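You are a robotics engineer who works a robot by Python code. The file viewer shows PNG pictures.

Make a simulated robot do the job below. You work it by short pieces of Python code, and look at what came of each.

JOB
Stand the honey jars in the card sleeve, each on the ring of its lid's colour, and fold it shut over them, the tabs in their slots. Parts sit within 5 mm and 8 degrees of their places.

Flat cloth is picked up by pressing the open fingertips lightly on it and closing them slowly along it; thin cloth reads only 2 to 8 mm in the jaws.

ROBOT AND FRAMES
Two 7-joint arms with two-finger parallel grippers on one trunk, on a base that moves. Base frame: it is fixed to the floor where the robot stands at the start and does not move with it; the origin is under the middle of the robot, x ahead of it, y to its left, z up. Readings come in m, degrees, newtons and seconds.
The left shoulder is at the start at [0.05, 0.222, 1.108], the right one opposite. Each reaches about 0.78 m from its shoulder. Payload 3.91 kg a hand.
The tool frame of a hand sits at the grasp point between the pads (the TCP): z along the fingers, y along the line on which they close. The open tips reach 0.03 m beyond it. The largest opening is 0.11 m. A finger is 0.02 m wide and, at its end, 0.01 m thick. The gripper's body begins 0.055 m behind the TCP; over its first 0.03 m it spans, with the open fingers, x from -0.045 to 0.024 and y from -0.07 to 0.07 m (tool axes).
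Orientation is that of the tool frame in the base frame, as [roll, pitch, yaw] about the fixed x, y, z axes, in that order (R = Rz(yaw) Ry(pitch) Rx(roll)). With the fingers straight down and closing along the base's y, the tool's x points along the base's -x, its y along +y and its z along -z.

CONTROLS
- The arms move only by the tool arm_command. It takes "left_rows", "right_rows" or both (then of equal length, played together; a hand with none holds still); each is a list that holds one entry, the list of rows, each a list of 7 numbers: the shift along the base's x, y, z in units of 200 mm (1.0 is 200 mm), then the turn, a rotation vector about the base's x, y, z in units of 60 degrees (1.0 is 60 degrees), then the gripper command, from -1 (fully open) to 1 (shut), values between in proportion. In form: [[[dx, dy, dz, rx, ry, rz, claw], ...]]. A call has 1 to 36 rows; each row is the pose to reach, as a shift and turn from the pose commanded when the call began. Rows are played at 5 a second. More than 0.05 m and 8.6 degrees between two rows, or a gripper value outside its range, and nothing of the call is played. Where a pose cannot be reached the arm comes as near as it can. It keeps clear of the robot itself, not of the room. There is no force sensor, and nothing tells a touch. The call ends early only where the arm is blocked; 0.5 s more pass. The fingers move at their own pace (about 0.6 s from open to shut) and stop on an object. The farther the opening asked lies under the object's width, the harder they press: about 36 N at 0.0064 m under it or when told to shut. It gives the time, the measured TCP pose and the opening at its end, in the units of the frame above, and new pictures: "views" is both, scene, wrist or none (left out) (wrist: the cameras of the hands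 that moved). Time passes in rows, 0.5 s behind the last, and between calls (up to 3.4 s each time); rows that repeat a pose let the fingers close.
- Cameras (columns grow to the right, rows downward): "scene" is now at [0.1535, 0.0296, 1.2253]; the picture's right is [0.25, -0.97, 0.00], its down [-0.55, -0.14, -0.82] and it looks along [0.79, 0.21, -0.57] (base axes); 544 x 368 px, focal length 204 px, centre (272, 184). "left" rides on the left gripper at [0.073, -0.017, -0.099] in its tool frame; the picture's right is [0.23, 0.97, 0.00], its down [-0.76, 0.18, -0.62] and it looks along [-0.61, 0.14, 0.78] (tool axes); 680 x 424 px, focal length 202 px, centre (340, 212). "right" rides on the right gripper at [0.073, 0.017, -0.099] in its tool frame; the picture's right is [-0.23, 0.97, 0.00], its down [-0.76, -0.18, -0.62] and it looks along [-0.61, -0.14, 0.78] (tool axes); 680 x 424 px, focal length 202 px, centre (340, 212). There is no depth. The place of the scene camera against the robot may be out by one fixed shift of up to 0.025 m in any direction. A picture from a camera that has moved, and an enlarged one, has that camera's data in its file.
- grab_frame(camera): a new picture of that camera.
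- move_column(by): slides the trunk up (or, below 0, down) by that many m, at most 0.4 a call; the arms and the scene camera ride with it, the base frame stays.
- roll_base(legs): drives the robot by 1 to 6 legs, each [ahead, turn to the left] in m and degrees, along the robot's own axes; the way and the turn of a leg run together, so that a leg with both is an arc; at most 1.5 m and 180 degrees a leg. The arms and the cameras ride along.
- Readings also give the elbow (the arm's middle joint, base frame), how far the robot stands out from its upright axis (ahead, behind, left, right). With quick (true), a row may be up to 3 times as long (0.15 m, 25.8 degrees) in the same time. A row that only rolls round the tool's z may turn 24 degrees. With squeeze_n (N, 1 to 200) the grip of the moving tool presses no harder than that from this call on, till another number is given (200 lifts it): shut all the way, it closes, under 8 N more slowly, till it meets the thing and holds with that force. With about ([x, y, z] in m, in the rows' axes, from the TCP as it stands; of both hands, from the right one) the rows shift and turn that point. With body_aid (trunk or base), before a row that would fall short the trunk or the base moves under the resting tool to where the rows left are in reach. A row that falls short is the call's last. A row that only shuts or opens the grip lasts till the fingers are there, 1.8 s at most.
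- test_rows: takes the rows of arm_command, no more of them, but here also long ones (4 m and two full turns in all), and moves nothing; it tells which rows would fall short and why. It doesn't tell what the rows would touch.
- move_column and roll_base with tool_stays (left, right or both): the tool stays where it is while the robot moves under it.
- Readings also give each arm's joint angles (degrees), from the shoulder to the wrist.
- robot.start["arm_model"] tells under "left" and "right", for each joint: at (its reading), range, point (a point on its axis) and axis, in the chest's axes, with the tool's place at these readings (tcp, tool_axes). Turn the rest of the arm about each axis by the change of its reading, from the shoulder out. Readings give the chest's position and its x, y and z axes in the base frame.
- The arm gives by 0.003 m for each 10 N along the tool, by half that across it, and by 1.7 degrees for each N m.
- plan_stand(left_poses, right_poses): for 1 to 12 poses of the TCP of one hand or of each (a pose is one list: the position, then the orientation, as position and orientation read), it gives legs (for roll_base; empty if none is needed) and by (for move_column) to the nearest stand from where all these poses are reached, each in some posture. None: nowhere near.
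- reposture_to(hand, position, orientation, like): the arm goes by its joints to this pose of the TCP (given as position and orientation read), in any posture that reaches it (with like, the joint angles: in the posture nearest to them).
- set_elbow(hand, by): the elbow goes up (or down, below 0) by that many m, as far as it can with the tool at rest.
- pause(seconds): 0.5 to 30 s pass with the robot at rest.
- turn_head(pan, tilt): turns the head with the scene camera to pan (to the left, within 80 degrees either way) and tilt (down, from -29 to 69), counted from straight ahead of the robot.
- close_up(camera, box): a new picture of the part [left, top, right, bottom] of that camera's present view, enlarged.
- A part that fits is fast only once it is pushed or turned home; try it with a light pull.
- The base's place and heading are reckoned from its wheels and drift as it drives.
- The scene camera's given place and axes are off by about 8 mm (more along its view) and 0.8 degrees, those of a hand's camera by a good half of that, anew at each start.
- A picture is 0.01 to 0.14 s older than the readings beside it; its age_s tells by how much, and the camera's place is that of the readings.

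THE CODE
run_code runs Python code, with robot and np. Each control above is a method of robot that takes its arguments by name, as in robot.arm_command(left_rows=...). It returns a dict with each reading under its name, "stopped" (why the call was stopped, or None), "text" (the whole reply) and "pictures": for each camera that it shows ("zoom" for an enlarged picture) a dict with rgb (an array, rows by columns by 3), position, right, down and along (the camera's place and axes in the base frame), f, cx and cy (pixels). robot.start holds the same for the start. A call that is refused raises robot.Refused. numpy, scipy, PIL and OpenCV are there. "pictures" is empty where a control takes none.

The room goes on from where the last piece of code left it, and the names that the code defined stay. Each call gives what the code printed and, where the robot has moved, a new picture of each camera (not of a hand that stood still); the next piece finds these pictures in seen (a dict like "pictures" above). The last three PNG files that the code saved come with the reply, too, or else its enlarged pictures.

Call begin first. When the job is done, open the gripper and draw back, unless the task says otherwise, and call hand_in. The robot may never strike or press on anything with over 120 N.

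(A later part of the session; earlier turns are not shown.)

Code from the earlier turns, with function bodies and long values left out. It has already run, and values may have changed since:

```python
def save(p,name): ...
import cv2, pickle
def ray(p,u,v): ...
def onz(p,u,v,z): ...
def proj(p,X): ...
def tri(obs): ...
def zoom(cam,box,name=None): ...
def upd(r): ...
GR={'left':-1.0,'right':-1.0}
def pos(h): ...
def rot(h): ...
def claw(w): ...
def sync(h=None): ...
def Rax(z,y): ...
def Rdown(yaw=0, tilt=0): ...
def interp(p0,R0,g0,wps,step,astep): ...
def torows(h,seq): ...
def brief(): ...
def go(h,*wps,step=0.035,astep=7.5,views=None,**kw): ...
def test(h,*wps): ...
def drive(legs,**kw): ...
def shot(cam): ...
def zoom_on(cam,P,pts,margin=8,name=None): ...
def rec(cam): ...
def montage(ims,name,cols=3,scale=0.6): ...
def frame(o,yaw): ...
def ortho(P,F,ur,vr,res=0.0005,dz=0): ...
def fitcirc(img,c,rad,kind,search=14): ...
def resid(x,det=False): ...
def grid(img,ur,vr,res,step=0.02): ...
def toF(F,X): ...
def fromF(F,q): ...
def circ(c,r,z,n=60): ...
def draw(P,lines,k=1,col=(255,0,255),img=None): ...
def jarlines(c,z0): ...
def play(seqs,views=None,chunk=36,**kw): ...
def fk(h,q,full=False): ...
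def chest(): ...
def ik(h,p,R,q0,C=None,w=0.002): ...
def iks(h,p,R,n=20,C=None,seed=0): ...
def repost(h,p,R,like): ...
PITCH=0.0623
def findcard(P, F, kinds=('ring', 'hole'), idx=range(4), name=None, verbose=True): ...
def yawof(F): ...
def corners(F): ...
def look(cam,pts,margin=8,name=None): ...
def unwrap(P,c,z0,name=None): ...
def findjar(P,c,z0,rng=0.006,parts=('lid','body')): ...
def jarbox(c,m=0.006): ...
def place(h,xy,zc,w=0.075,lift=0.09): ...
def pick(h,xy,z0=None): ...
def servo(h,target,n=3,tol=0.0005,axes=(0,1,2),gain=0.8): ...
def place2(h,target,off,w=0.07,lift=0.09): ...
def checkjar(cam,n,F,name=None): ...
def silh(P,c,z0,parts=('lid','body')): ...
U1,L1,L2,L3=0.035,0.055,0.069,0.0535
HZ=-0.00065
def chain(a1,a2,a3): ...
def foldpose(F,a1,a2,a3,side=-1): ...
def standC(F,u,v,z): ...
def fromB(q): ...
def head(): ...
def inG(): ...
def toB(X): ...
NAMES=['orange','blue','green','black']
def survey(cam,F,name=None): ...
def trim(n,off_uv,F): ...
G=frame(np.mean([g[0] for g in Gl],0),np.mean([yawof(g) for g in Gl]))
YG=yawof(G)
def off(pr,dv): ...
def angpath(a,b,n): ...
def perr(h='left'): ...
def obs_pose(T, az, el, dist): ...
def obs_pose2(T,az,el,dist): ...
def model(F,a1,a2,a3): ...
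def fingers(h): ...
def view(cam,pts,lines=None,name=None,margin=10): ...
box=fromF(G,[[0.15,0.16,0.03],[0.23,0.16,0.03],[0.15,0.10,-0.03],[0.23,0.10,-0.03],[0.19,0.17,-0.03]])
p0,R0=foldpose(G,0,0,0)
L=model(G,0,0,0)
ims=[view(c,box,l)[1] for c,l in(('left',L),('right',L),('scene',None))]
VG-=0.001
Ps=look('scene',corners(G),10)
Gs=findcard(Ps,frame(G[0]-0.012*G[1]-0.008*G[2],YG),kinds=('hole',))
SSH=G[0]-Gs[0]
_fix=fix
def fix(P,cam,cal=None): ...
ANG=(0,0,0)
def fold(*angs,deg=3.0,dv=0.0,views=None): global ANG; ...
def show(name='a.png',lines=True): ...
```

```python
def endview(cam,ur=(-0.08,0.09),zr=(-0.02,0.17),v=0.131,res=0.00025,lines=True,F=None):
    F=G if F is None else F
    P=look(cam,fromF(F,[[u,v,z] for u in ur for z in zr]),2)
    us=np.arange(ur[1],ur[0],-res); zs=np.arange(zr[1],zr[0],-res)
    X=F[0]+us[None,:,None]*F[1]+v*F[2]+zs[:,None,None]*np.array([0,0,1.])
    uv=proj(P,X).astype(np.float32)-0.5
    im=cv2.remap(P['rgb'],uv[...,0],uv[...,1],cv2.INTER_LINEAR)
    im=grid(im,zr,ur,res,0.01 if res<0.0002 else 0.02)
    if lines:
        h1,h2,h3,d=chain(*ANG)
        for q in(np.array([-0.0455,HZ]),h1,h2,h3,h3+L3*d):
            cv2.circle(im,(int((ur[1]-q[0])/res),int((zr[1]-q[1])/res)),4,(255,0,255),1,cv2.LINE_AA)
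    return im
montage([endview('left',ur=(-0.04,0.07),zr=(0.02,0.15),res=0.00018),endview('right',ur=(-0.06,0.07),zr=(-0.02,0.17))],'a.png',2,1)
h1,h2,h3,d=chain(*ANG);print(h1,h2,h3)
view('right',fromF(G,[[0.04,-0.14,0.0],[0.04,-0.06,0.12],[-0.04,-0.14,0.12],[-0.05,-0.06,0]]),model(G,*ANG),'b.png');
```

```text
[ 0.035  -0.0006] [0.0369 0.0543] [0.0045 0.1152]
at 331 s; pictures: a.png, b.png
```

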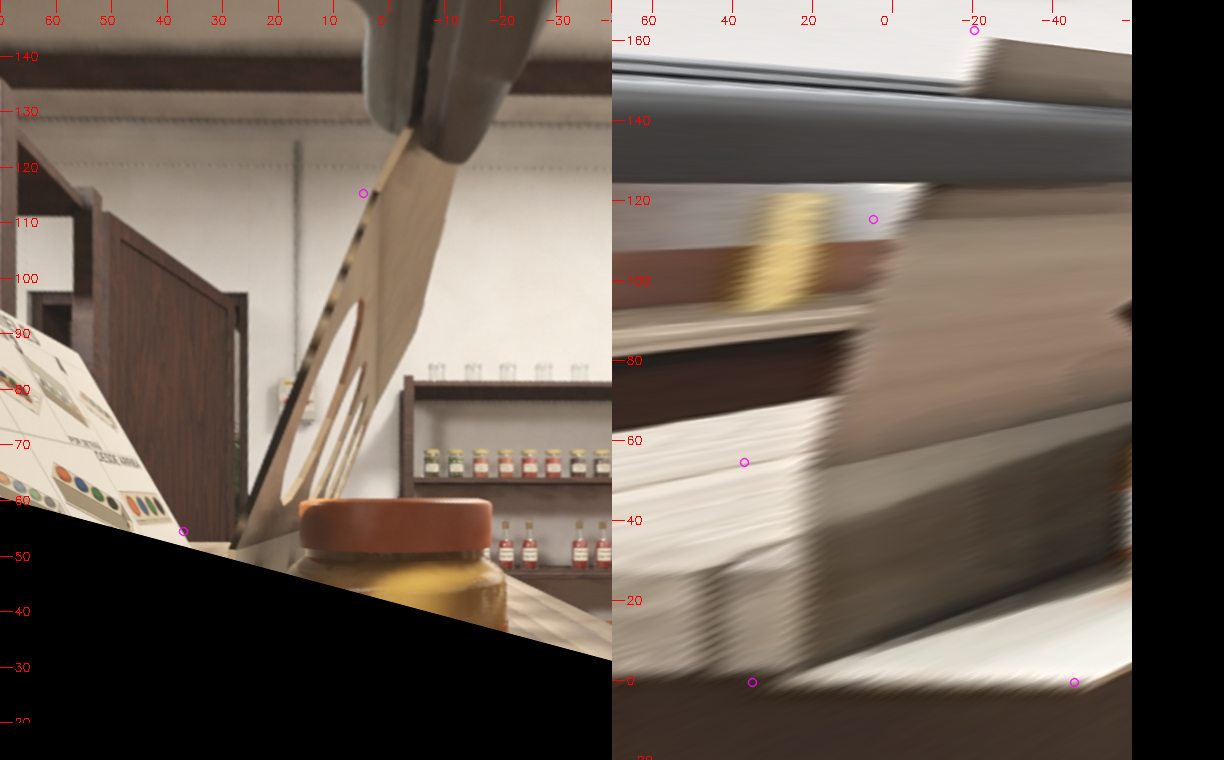

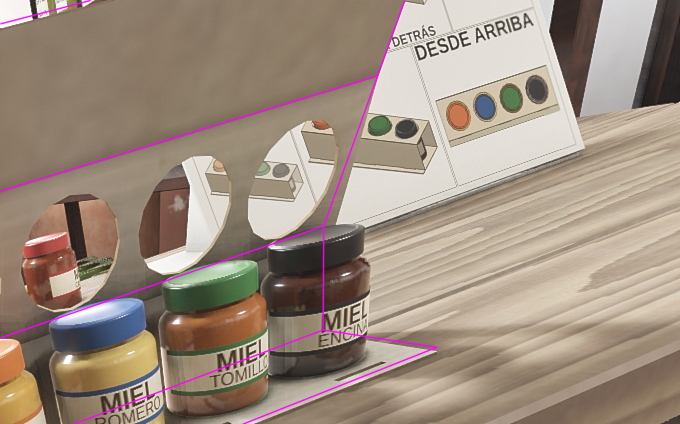

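```python
HZ=-0.0018; SG=0.026
fold((88,36,0),deg=2.0)
def jars(cam,F=None,name=None):
    F=G if F is None else F; out={};ims=[]
    for i,n in enumerate(NAMES):
        c=fromF(F,[0,(1.5-i)*PITCH,0]); Pz=look(cam,jarbox(c),12); j,im=findjar(Pz,c,c[2],rng=0.007); ims.append(im)
        out[n]=np.round((toF(F,j)-toF(F,c))[:2]*1000,1)
    print(cam,out)
    if name: montage(ims,name,2,0.6)
montage([endview('left',ur=(-0.04,0.07),zr=(0.02,0.15),res=0.00018)],'a.png',1,1)
print(toF(G,fix(shot('left'),'left')['position']),chain(*ANG))
# a higher viewpoint for the right camera
po2,Ro2=obs_pose2(fromF(G,[-0.02,0.02,0.03]),-25,28,0.24)
print(toF(G,po2)); test('right',(po2,Ro2))
```

```text
(88, 36, 0) dp [-0.6 -0.4  2.5] dr [-0.1 -0.1  0.1] j [52.1, 12.3, -65.3, 97.4, -31.2, -72.8, 38.5] w 0.0006
[0.0036 0.2476 0.0567] (array([ 0.035 , -0.0018]), array([0.0369, 0.0532]), array([-0.0017,  0.1104]), array([-0.5592,  0.829 ]))
[-0.2121  0.1096  0.1427]
every row is in reach
at 332 s; pictures: scene, left, a.png
```

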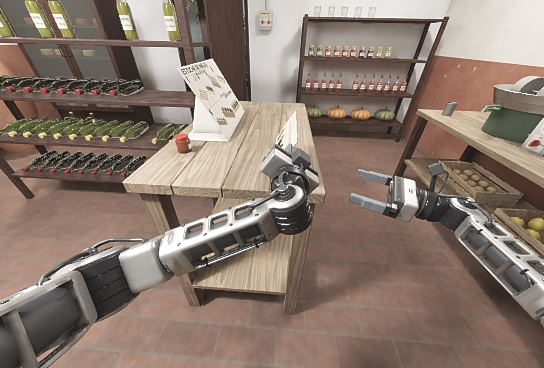

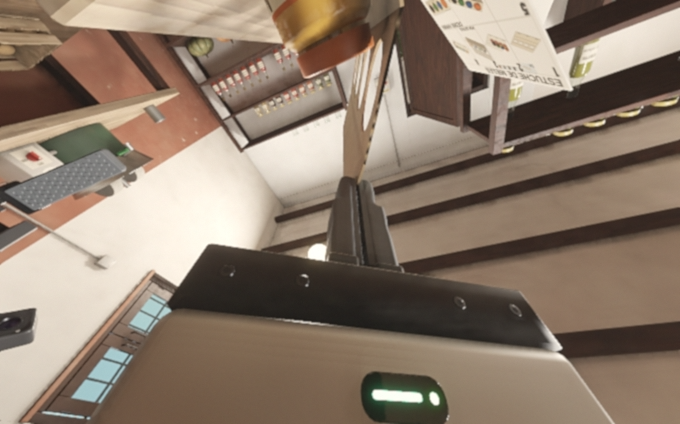

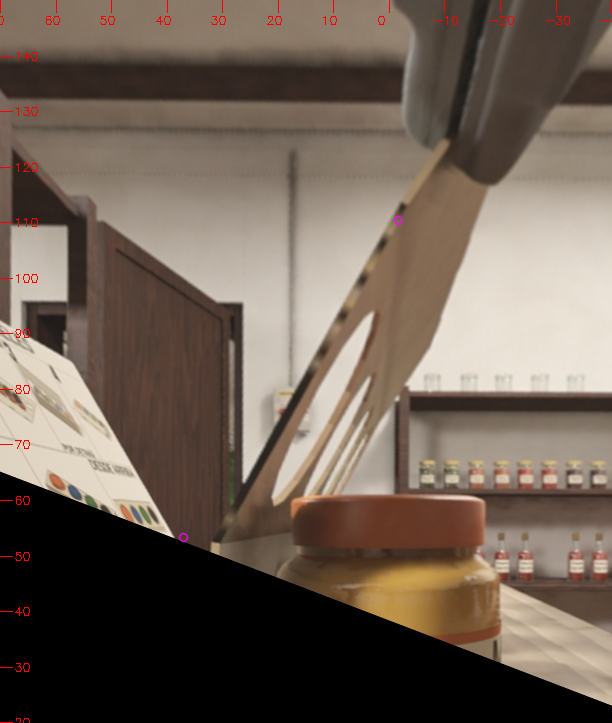

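```python
go('right',(po2,Ro2),step=0.02)
jars('right',name='b.png')
fold((88,55,0),(89,68,0),deg=2.0,views='both')
a=endview('left',ur=(-0.06,0.06),zr=(0.0,0.12),res=0.0002)
pts=fromF(G,[[0.04,0.14,0.0],[0.04,-0.14,0.09],[-0.09,0.14,0.1],[-0.09,-0.14,0.1],[-0.05,0.14,0],[-0.05,-0.14,0]])
b=view('right',pts,model(G,*ANG))[1]
montage([a,b],'a.png',2,1)
```

```text
right {'orange': array([-0.8,  1.2]), 'blue': array([-2.5,  1.7]), 'green': array([-2.8,  3.1]), 'black': array([-3.1,  4.6])}
(89, 68, 0) dp [-0.5  0.9  2.2] dr [-0.1 -0.2 -0.1] j [56.4, 8.4, -77.6, 88.2, -32.3, -75.1, 18.0] w 0.0006
at 337 s; pictures: scene, right, left, b.png, a.png
```

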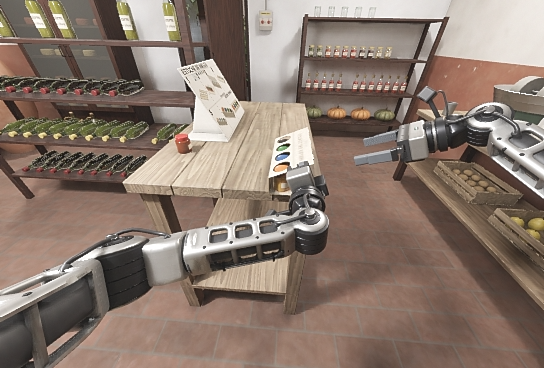

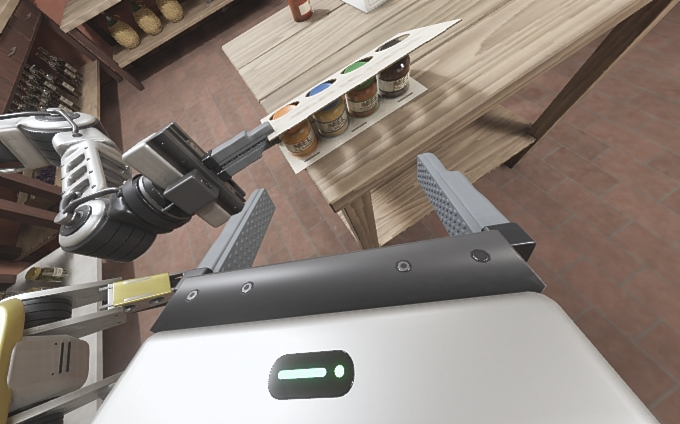

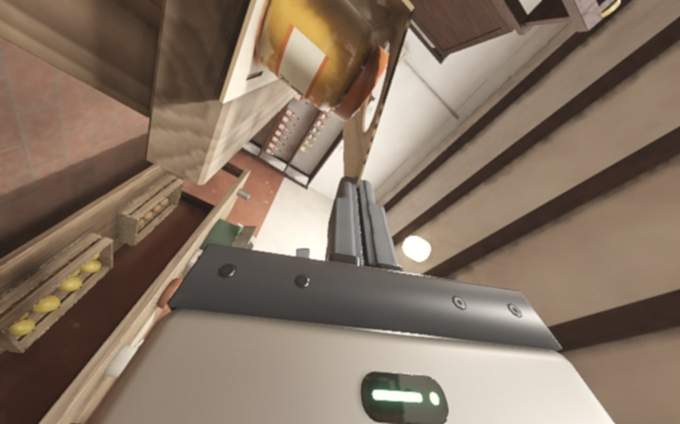

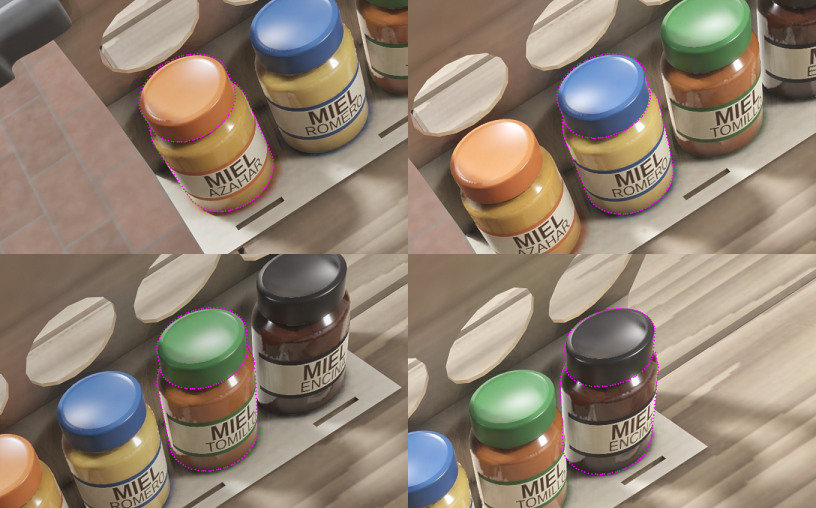

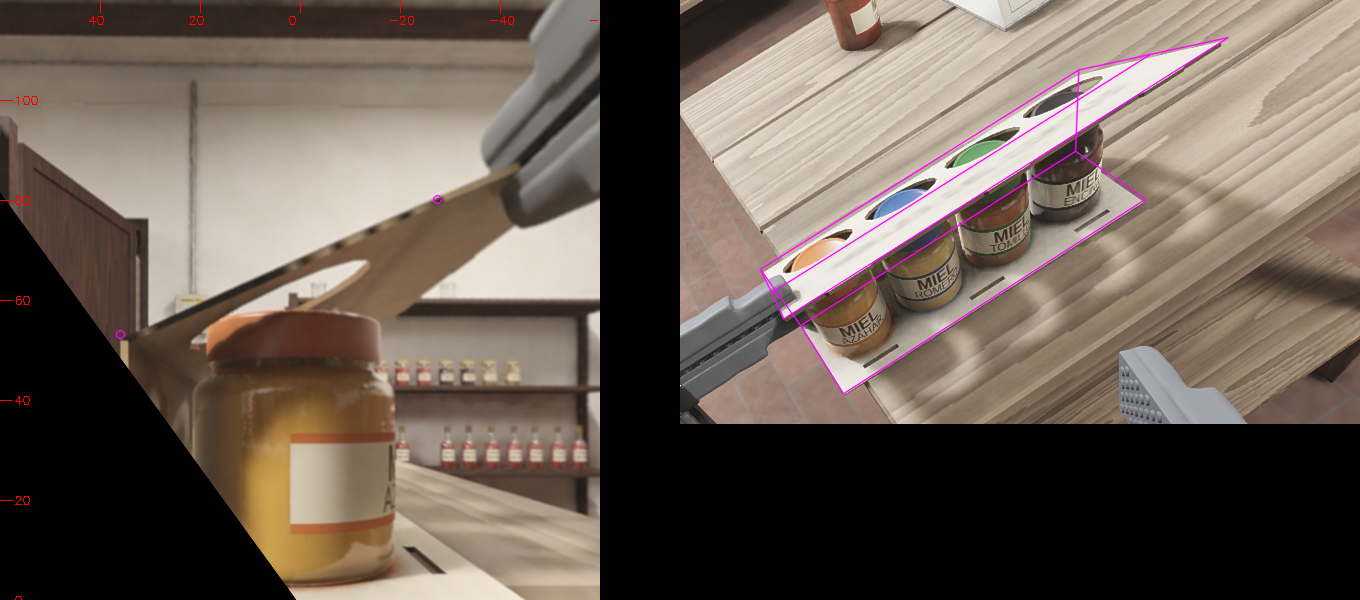

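```python
def show2(name='a.png',lines=True):
    a=endview('left',ur=(-0.07,0.05),zr=(-0.015,0.095),res=0.0002)
    pts=fromF(G,[[0.04,0.14,0.0],[0.04,-0.14,0.07],[-0.08,0.14,0.07],[-0.08,-0.14,0.07],[-0.05,0.14,0],[-0.05,-0.14,0],[0.04,0.14,0.07]])
    b=view('right',pts,model(G,*ANG) if lines else None)[1]
    c=view('scene',pts,None,margin=3)[1]
    montage([a,b,c],name,2,1)
fold((90.5,74,0),(91,81,0),deg=1.5,views='both'); show2(lines=False)
```

```text
(91, 81, 0) dp [-0.1  0.7  0.9] dr [ 0.2 -0.2 -0.2] j [58.0, 7.2, -83.4, 84.2, -32.0, -75.9, 9.1] w 0.0006
at 339 s; pictures: scene, left, a.png
```

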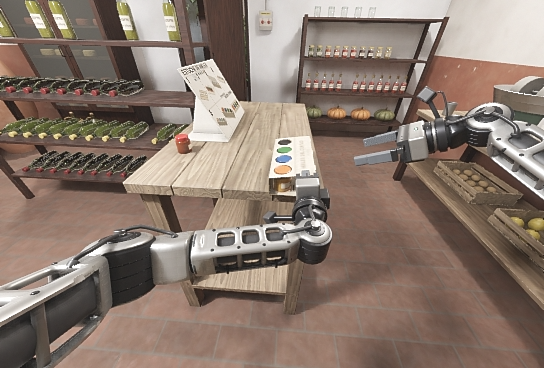

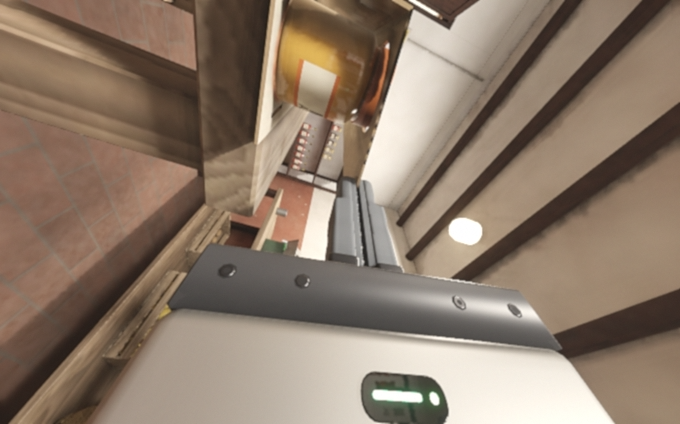

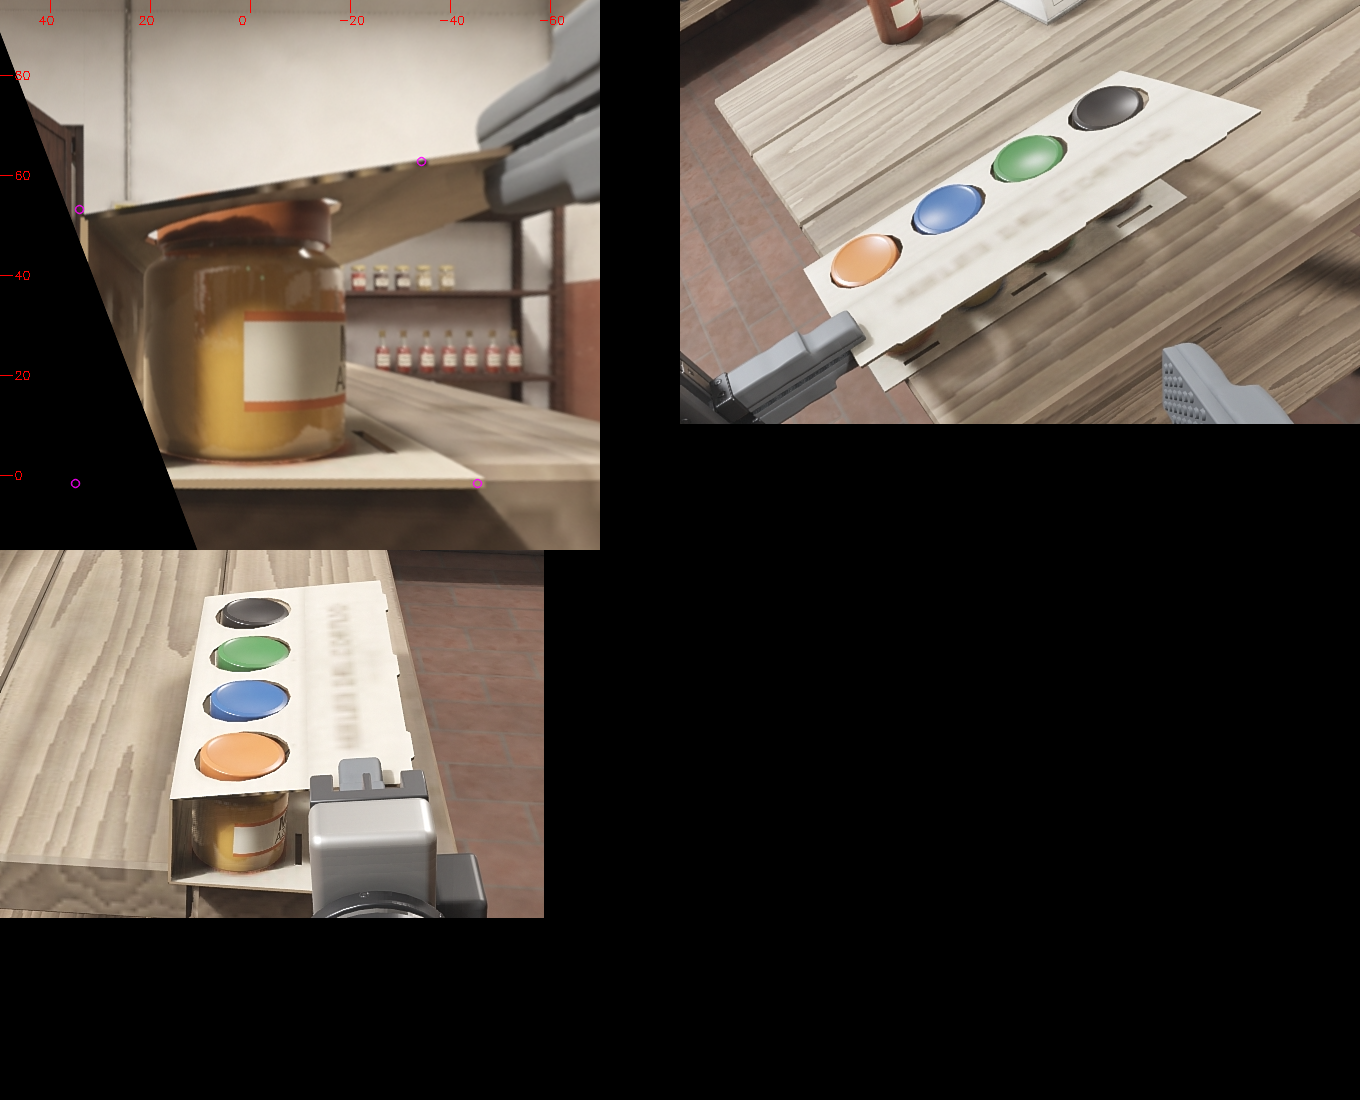

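```python
fold((90.5,86,0),(90,90,0),deg=1.0,views='both'); show2(lines=False)
```

```text
(90, 90, 0) dp [-0.6  1.1 -0.4] dr [-0.  -0.  -0.3] j [58.3, 7.0, -85.9, 82.5, -32.2, -76.0, 4.2] w 0.0006
at 341 s; pictures: scene, left, a.png
```

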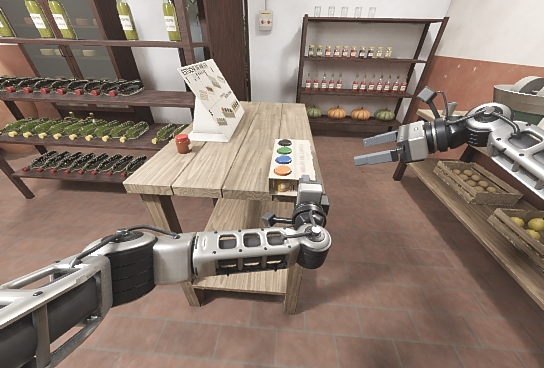

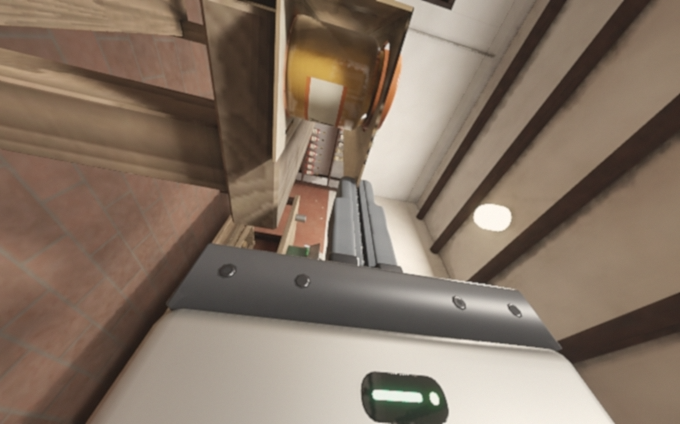

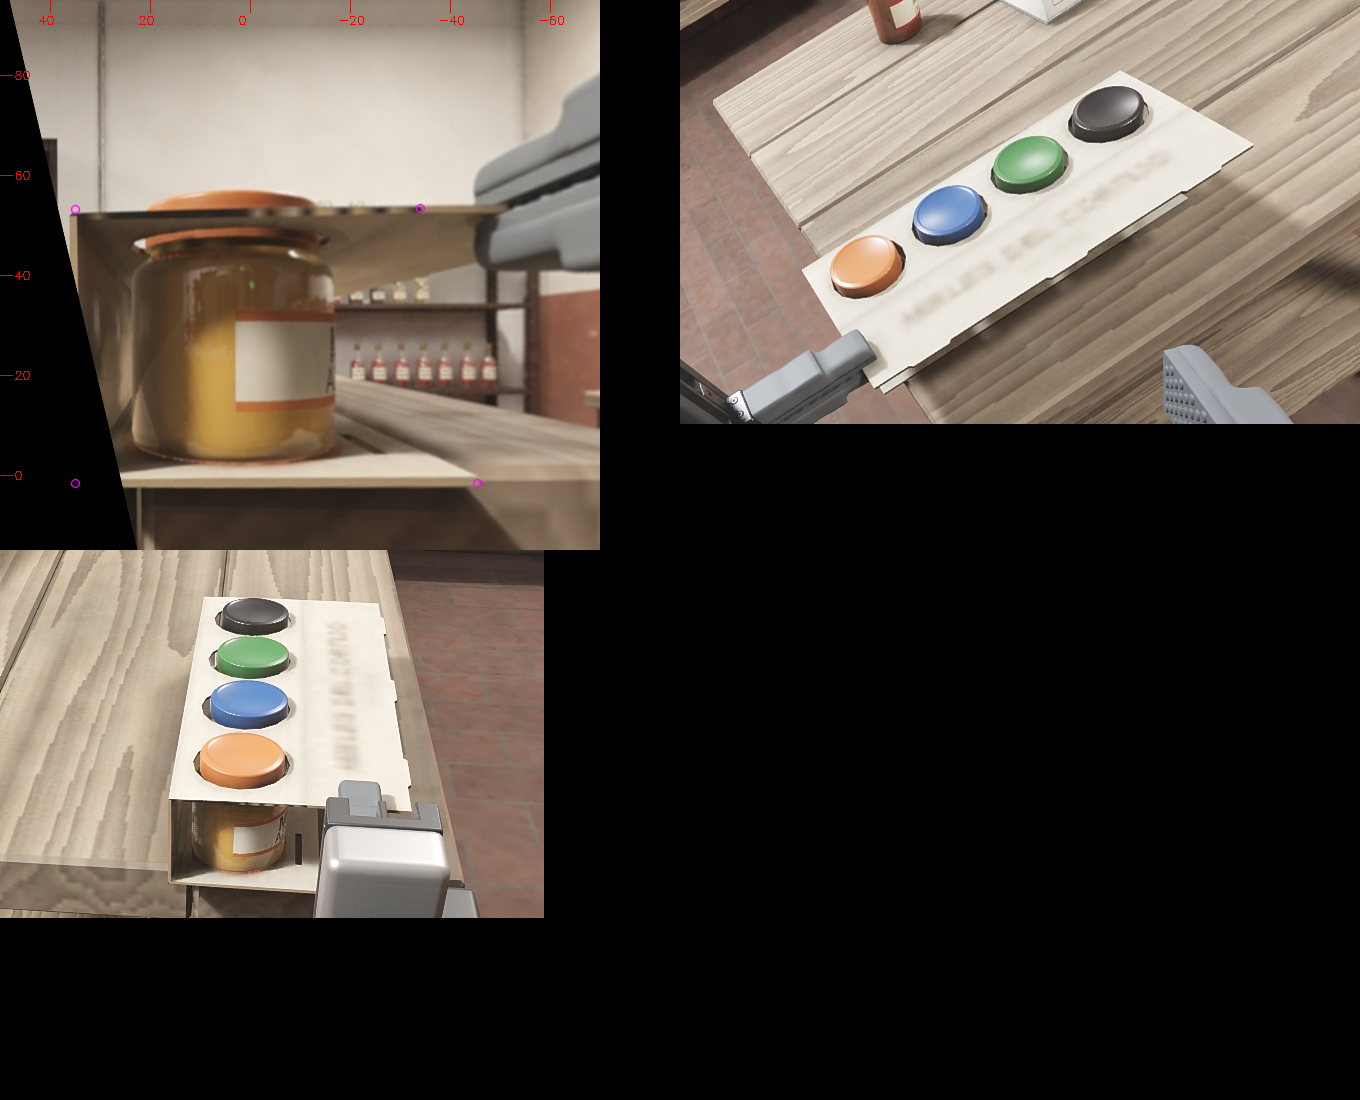

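```python
fold((90,93,0),deg=1.0); fold((90,90,0),deg=1.0)
ims=[]
for w in (0.008,0.02):
    go('left',(None,None,claw(w))); go('left',(None,None),(None,None)); print(*perr())
    ims.append(endview('left',ur=(-0.08,0.05),zr=(-0.015,0.095),res=0.0002))
pts=fromF(G,[[0.04,0.14,0.0],[0.04,-0.14,0.07],[-0.08,0.14,0.07],[-0.08,-0.14,0.07],[-0.05,0.14,0],[-0.05,-0.14,0],[0.04,0.14,0.07]])
ims+=[view('right',pts,model(G,*ANG))[1],view('scene',pts,None,margin=3)[1]]
montage(ims,'a.png',2,1)
```

```text
(90, 93, 0) dp [-0.9  0.4 -0.3] dr [-0.  -0.2 -0.1] j [58.4, 6.8, -86.9, 81.8, -32.2, -76.1, 2.2] w 0.0006
(90, 90, 0) dp [-0.5  0.2 -0.3] dr [-0.1  0.1 -0.2] j [58.0, 7.0, -85.8, 82.3, -32.7, -75.9, 4.4] w 0.0006
dp [-0.4  0.2 -0.2] dr [-0.1  0.1 -0.2] j [58.0, 7.0, -85.8, 82.4, -32.8, -75.9, 4.4] w 0.0076
dp [-0.4  0.2 -0.1] dr [-0.2  0.1 -0.2] j [58.0, 7.0, -85.8, 82.4, -32.8, -75.9, 4.4] w 0.02
at 345 s; pictures: scene, left, a.png
```

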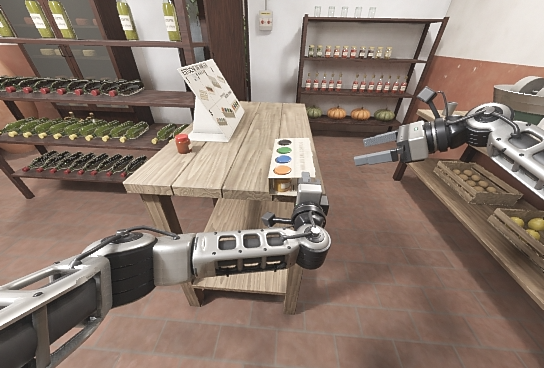

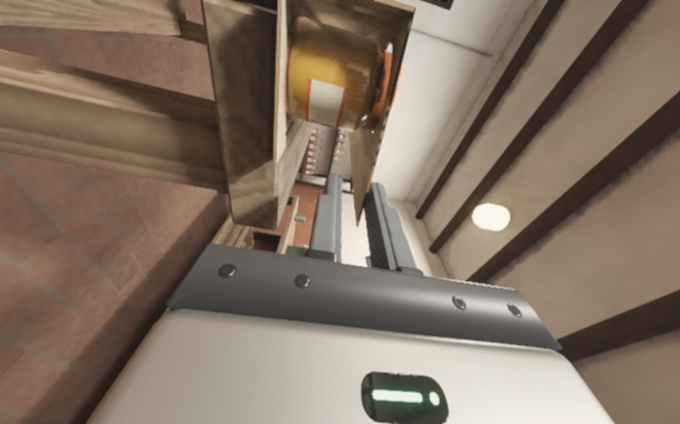

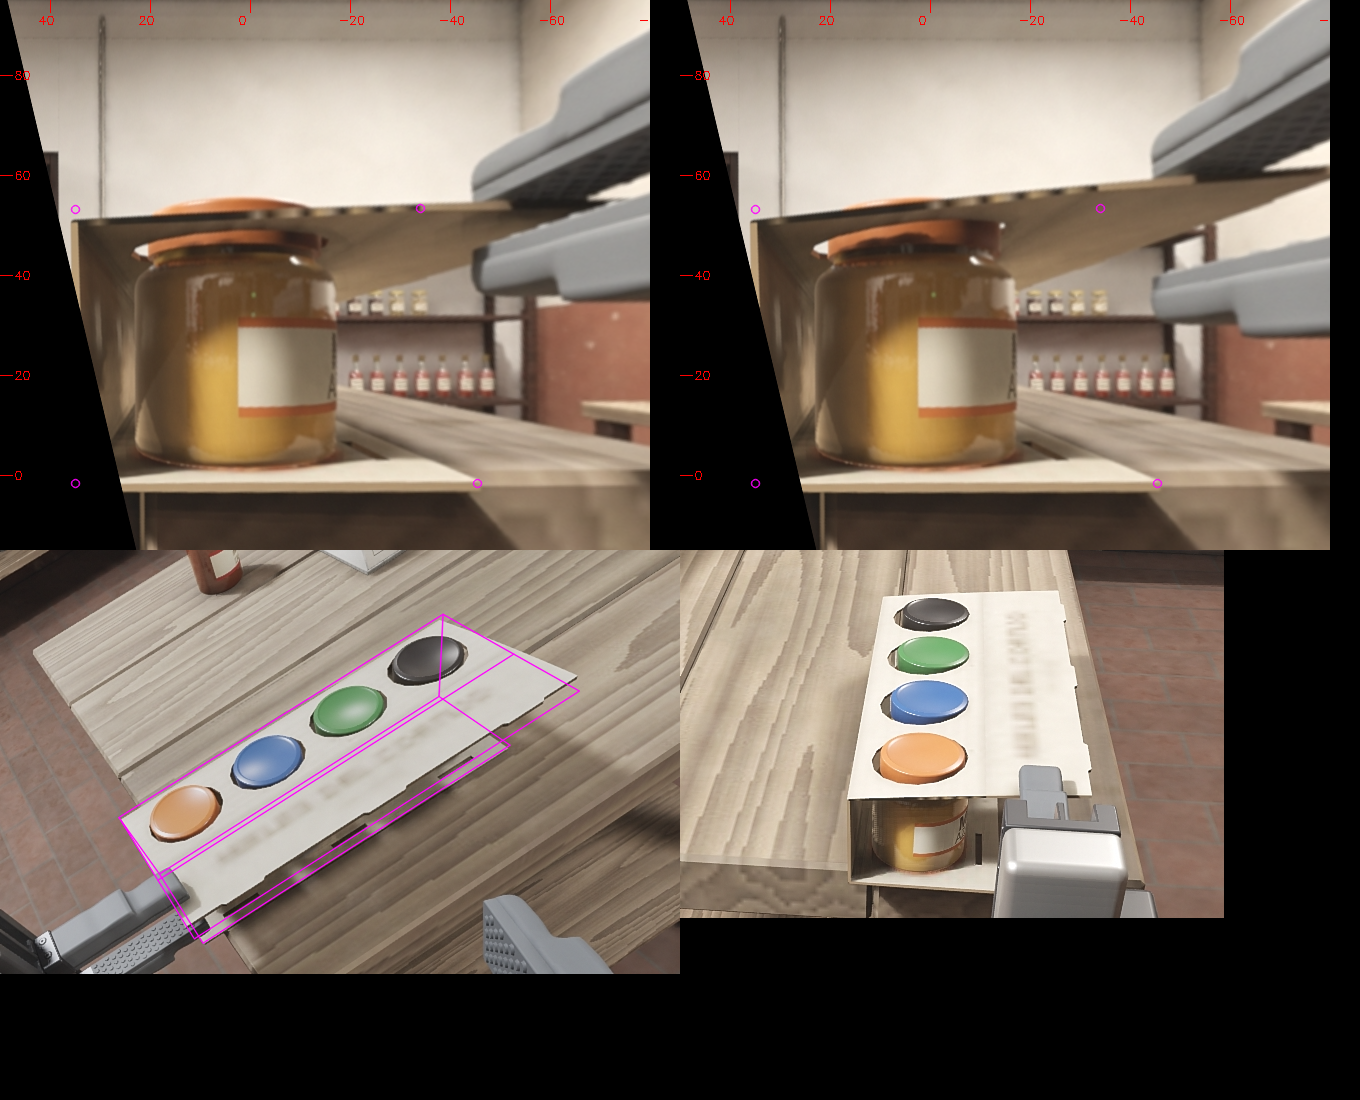

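```python
ims=[]
for w in (0.032,0.045):
    go('left',(None,None,claw(w))); go('left',(None,None),(None,None)); print(*perr())
    ims.append(endview('left',ur=(-0.09,0.05),zr=(-0.015,0.095),res=0.0002))
ims+=[view('right',pts,model(G,*ANG))[1],view('scene',pts,None,margin=3)[1]]
montage(ims,'a.png',2,1)
```

```text
dp [-0.4  0.2 -0. ] dr [-0.2  0.1 -0.2] j [58.0, 7.0, -85.8, 82.4, -32.8, -75.9, 4.4] w 0.0319
dp [0.4 0.7 0.4] dr [ 0.2  0.1 -0.2] j [58.1, 7.0, -85.5, 82.7, -32.2, -75.9, 4.0] w 0.0449
at 348 s; pictures: scene, left, a.png
```

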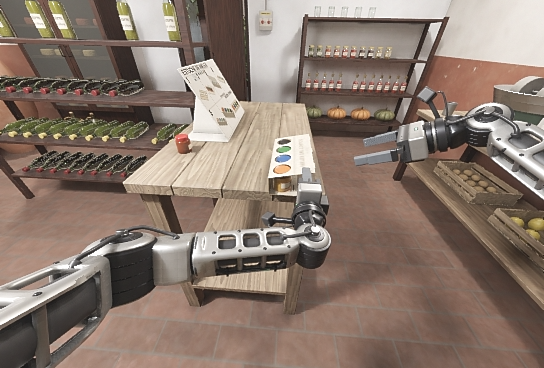

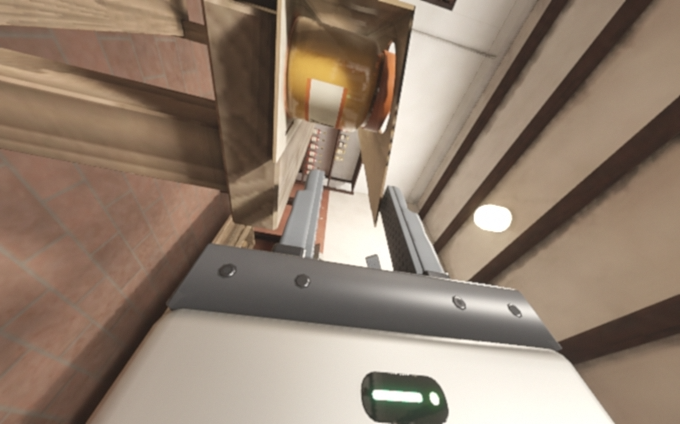

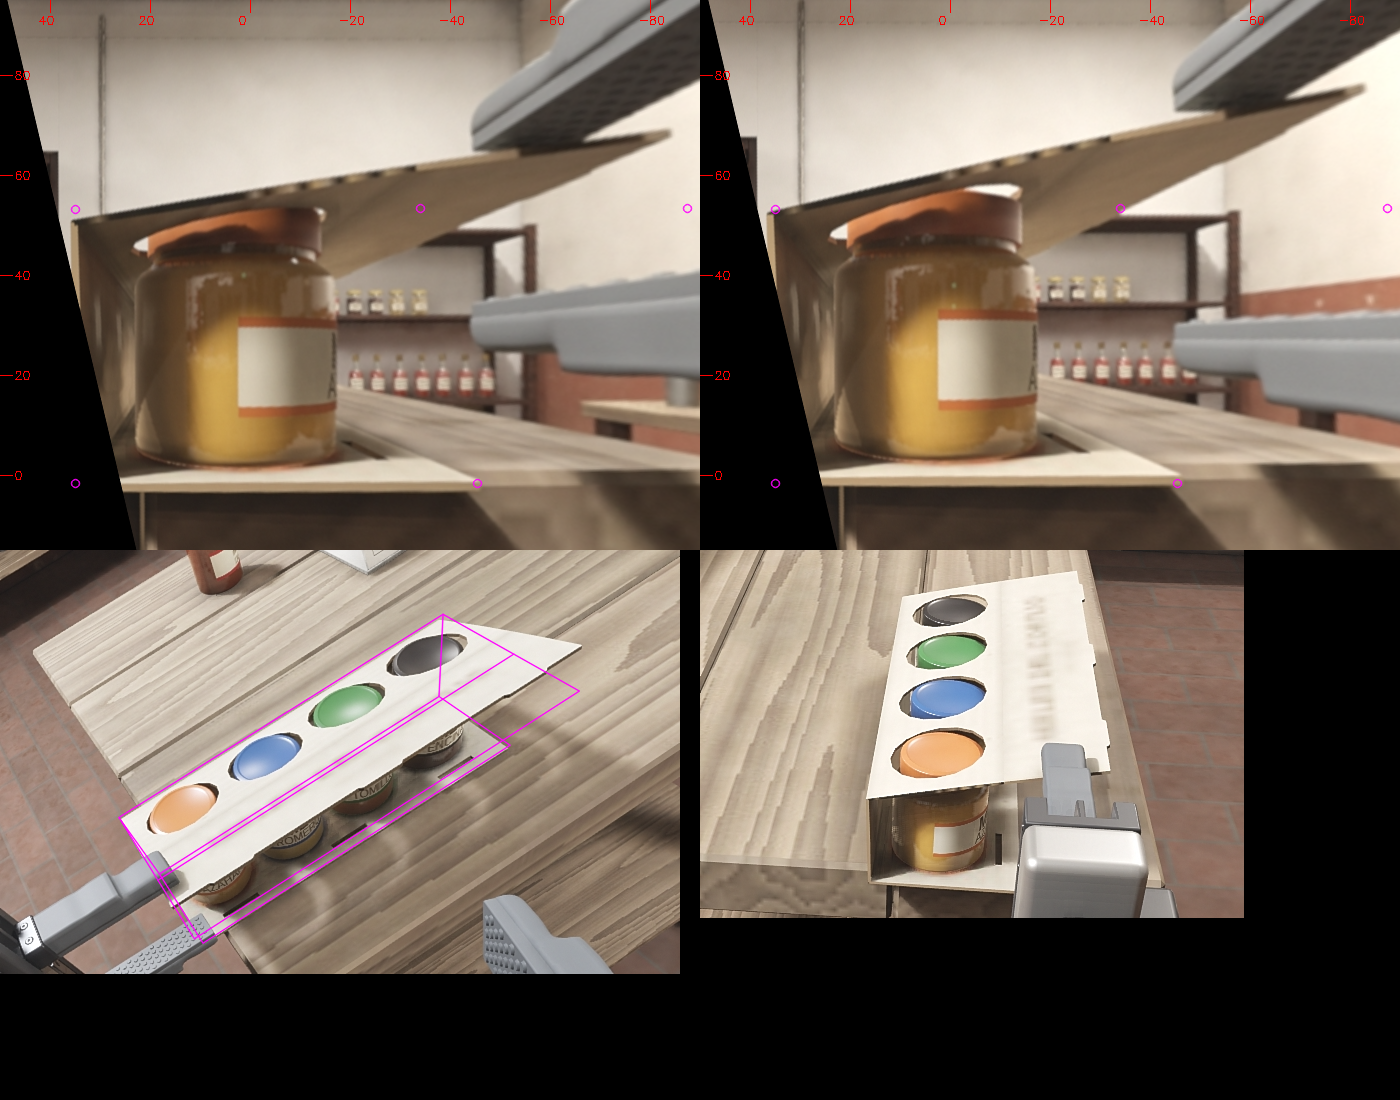

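```python
ims=[]
for a in ((90,80,0),(88,70,0)):
    fold(a,deg=2.0)
    ims.append(endview('left',ur=(-0.08,0.06),zr=(0.01,0.14),res=0.0002))
ims+=[view('right',pts,model(G,*ANG))[1],view('scene',pts,None,margin=3)[1]]
montage(ims,'a.png',2,1)
```

```text
(90, 80, 0) dp [ 0.6 -1.  -0.1] dr [-0.3 -0.1 -0. ] j [58.0, 7.5, -82.9, 84.7, -32.1, -75.9, 10.7] w 0.0449
(88, 70, 0) dp [ 0.   0.1 -0.4] dr [-0.2  0.1  0. ] j [56.4, 8.6, -78.1, 88.0, -32.6, -75.1, 17.9] w 0.0449
at 351 s; pictures: scene, left, a.png
```

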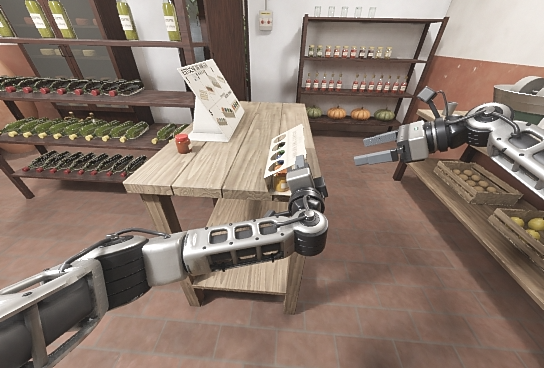

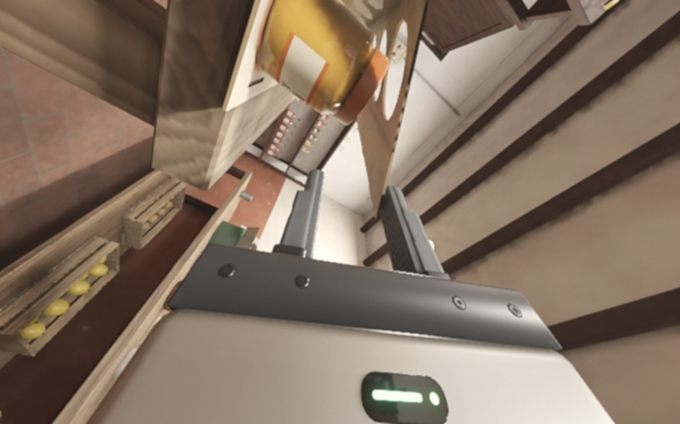

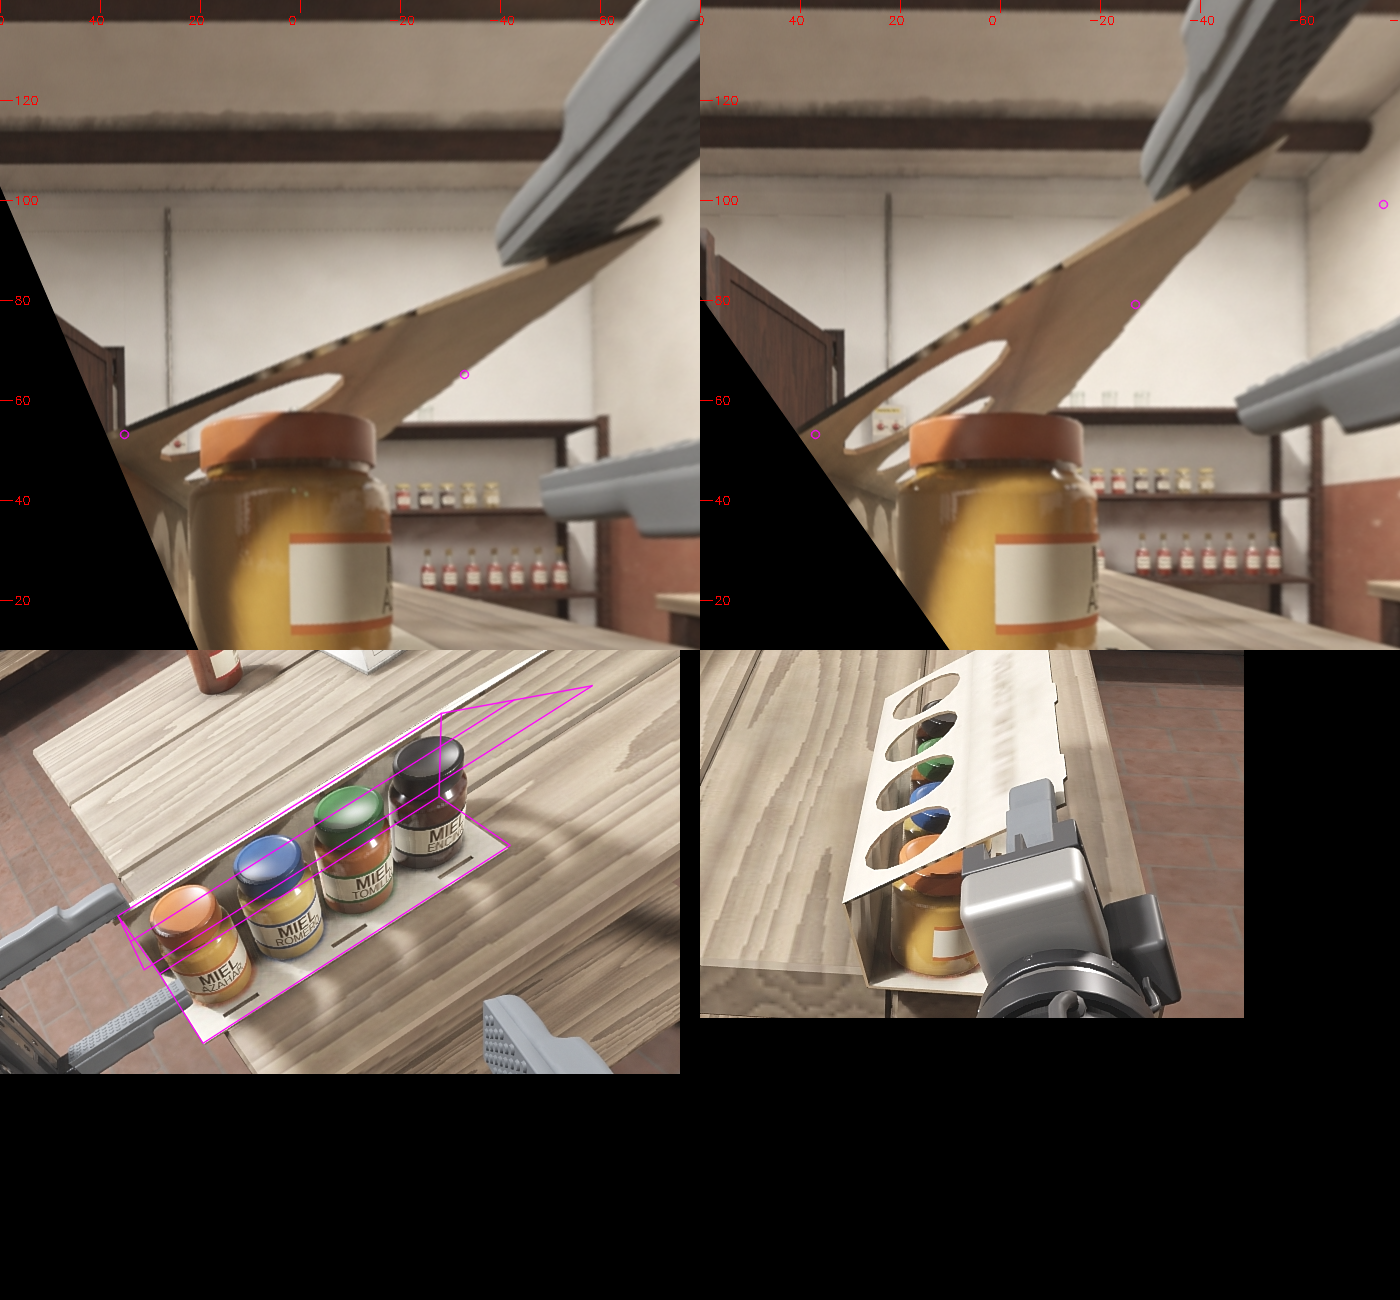

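```python
ims=[]
for a in ((82,68,0),(76,64,0)):
    fold(a,deg=2.0)
    ims.append(endview('left',ur=(-0.06,0.08),zr=(0.02,0.15),res=0.0002))
pts2=np.vstack([pts,fromF(G,[[0,0.14,0.14],[0,-0.14,0.14],[0.06,0.14,0.06]])])
ims+=[view('right',pts2,None)[1],view('scene',pts2,None,margin=3)[1]]
montage(ims,'a.png',2,1)
```

```text
(82, 68, 0) dp [1.  0.  0.4] dr [ 0.   0.2 -0.2] j [55.9, 10.6, -75.6, 91.1, -31.7, -74.8, 23.3] w 0.0448
(76, 64, 0) dp [ 0.8 -0.2  0.5] dr [0.2 0.  0. ] j [54.2, 12.6, -71.4, 94.5, -31.2, -73.6, 29.0] w 0.0448
at 353 s; pictures: scene, left, a.png
```

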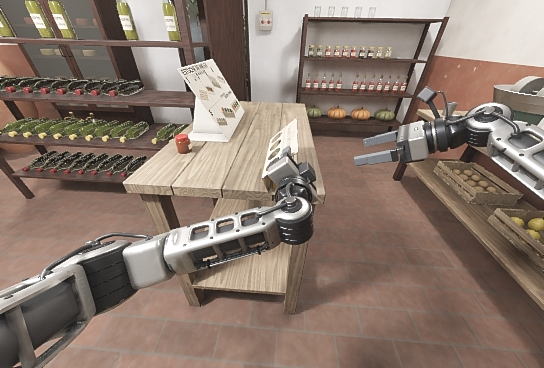

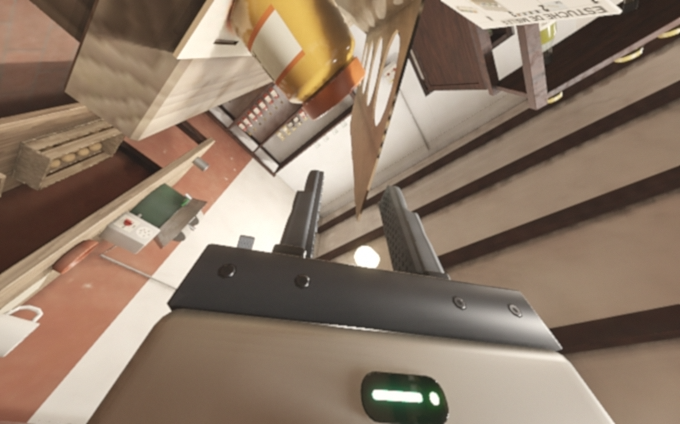

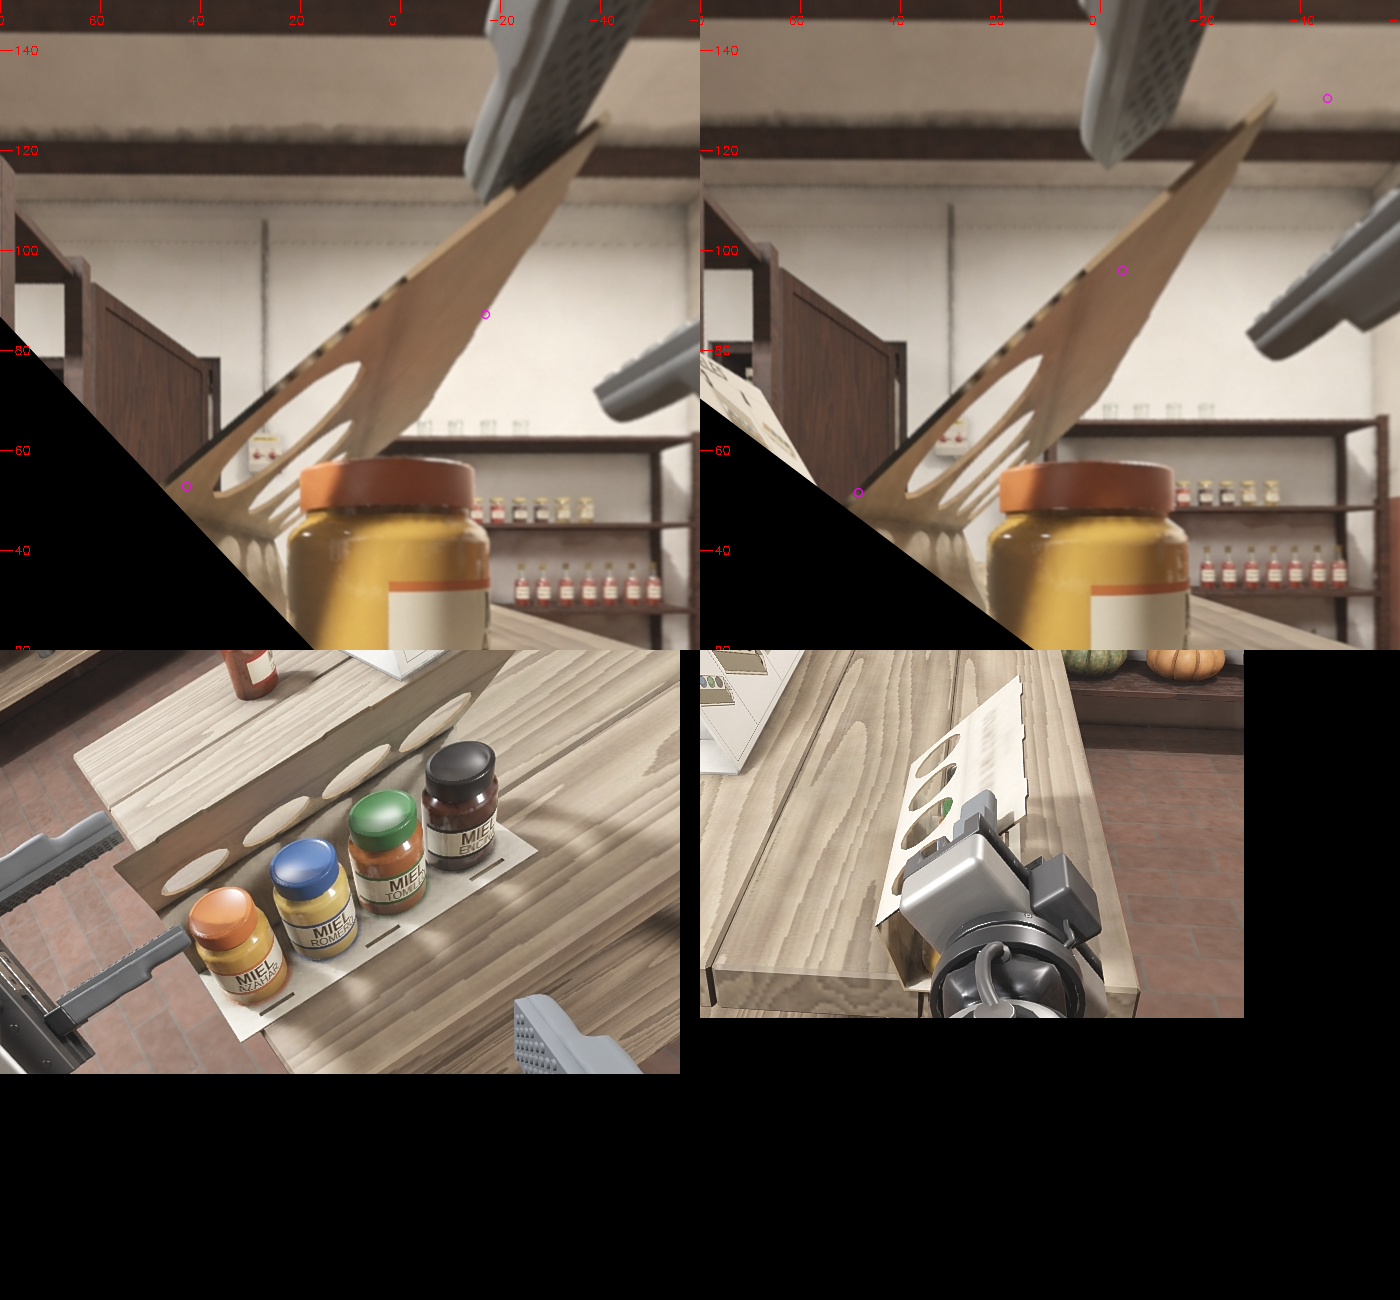

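```python
VG=0.115+0.03
fold((72.5,64,0.5),deg=1.5)
go('left',(None,None,claw(0.016))); go('left',(None,None))
a=endview('left',ur=(-0.06,0.08),zr=(0.02,0.15),res=0.0002)
go('left',(None,None,1.0)); go('left',(None,None),(None,None)); print(*perr())
b=endview('left',ur=(-0.06,0.08),zr=(0.02,0.15),res=0.0002)
c=view('right',fromF(G,[[0.0,0.16,0.08],[-0.04,0.16,0.14],[-0.04,0.08,0.14],[0.0,0.08,0.08]]),model(G,*ANG)+fingers('left'))[1]
montage([a,b,c],'a.png',2,1)
```

```text
(72.5, 64, 0.5) dp [-0.5 -0.4  0.8] dr [ 0.1 -0.  -0.2] j [53.6, 13.4, -70.0, 95.3, -31.2, -72.7, 31.0] w 0.0448
dp [-0.3 -0.9  0.5] dr [-0.  -0.  -0.1] j [53.6, 13.4, -70.0, 95.2, -31.3, -72.6, 31.0] w 0.0008
at 356 s; pictures: scene, left, a.png
```

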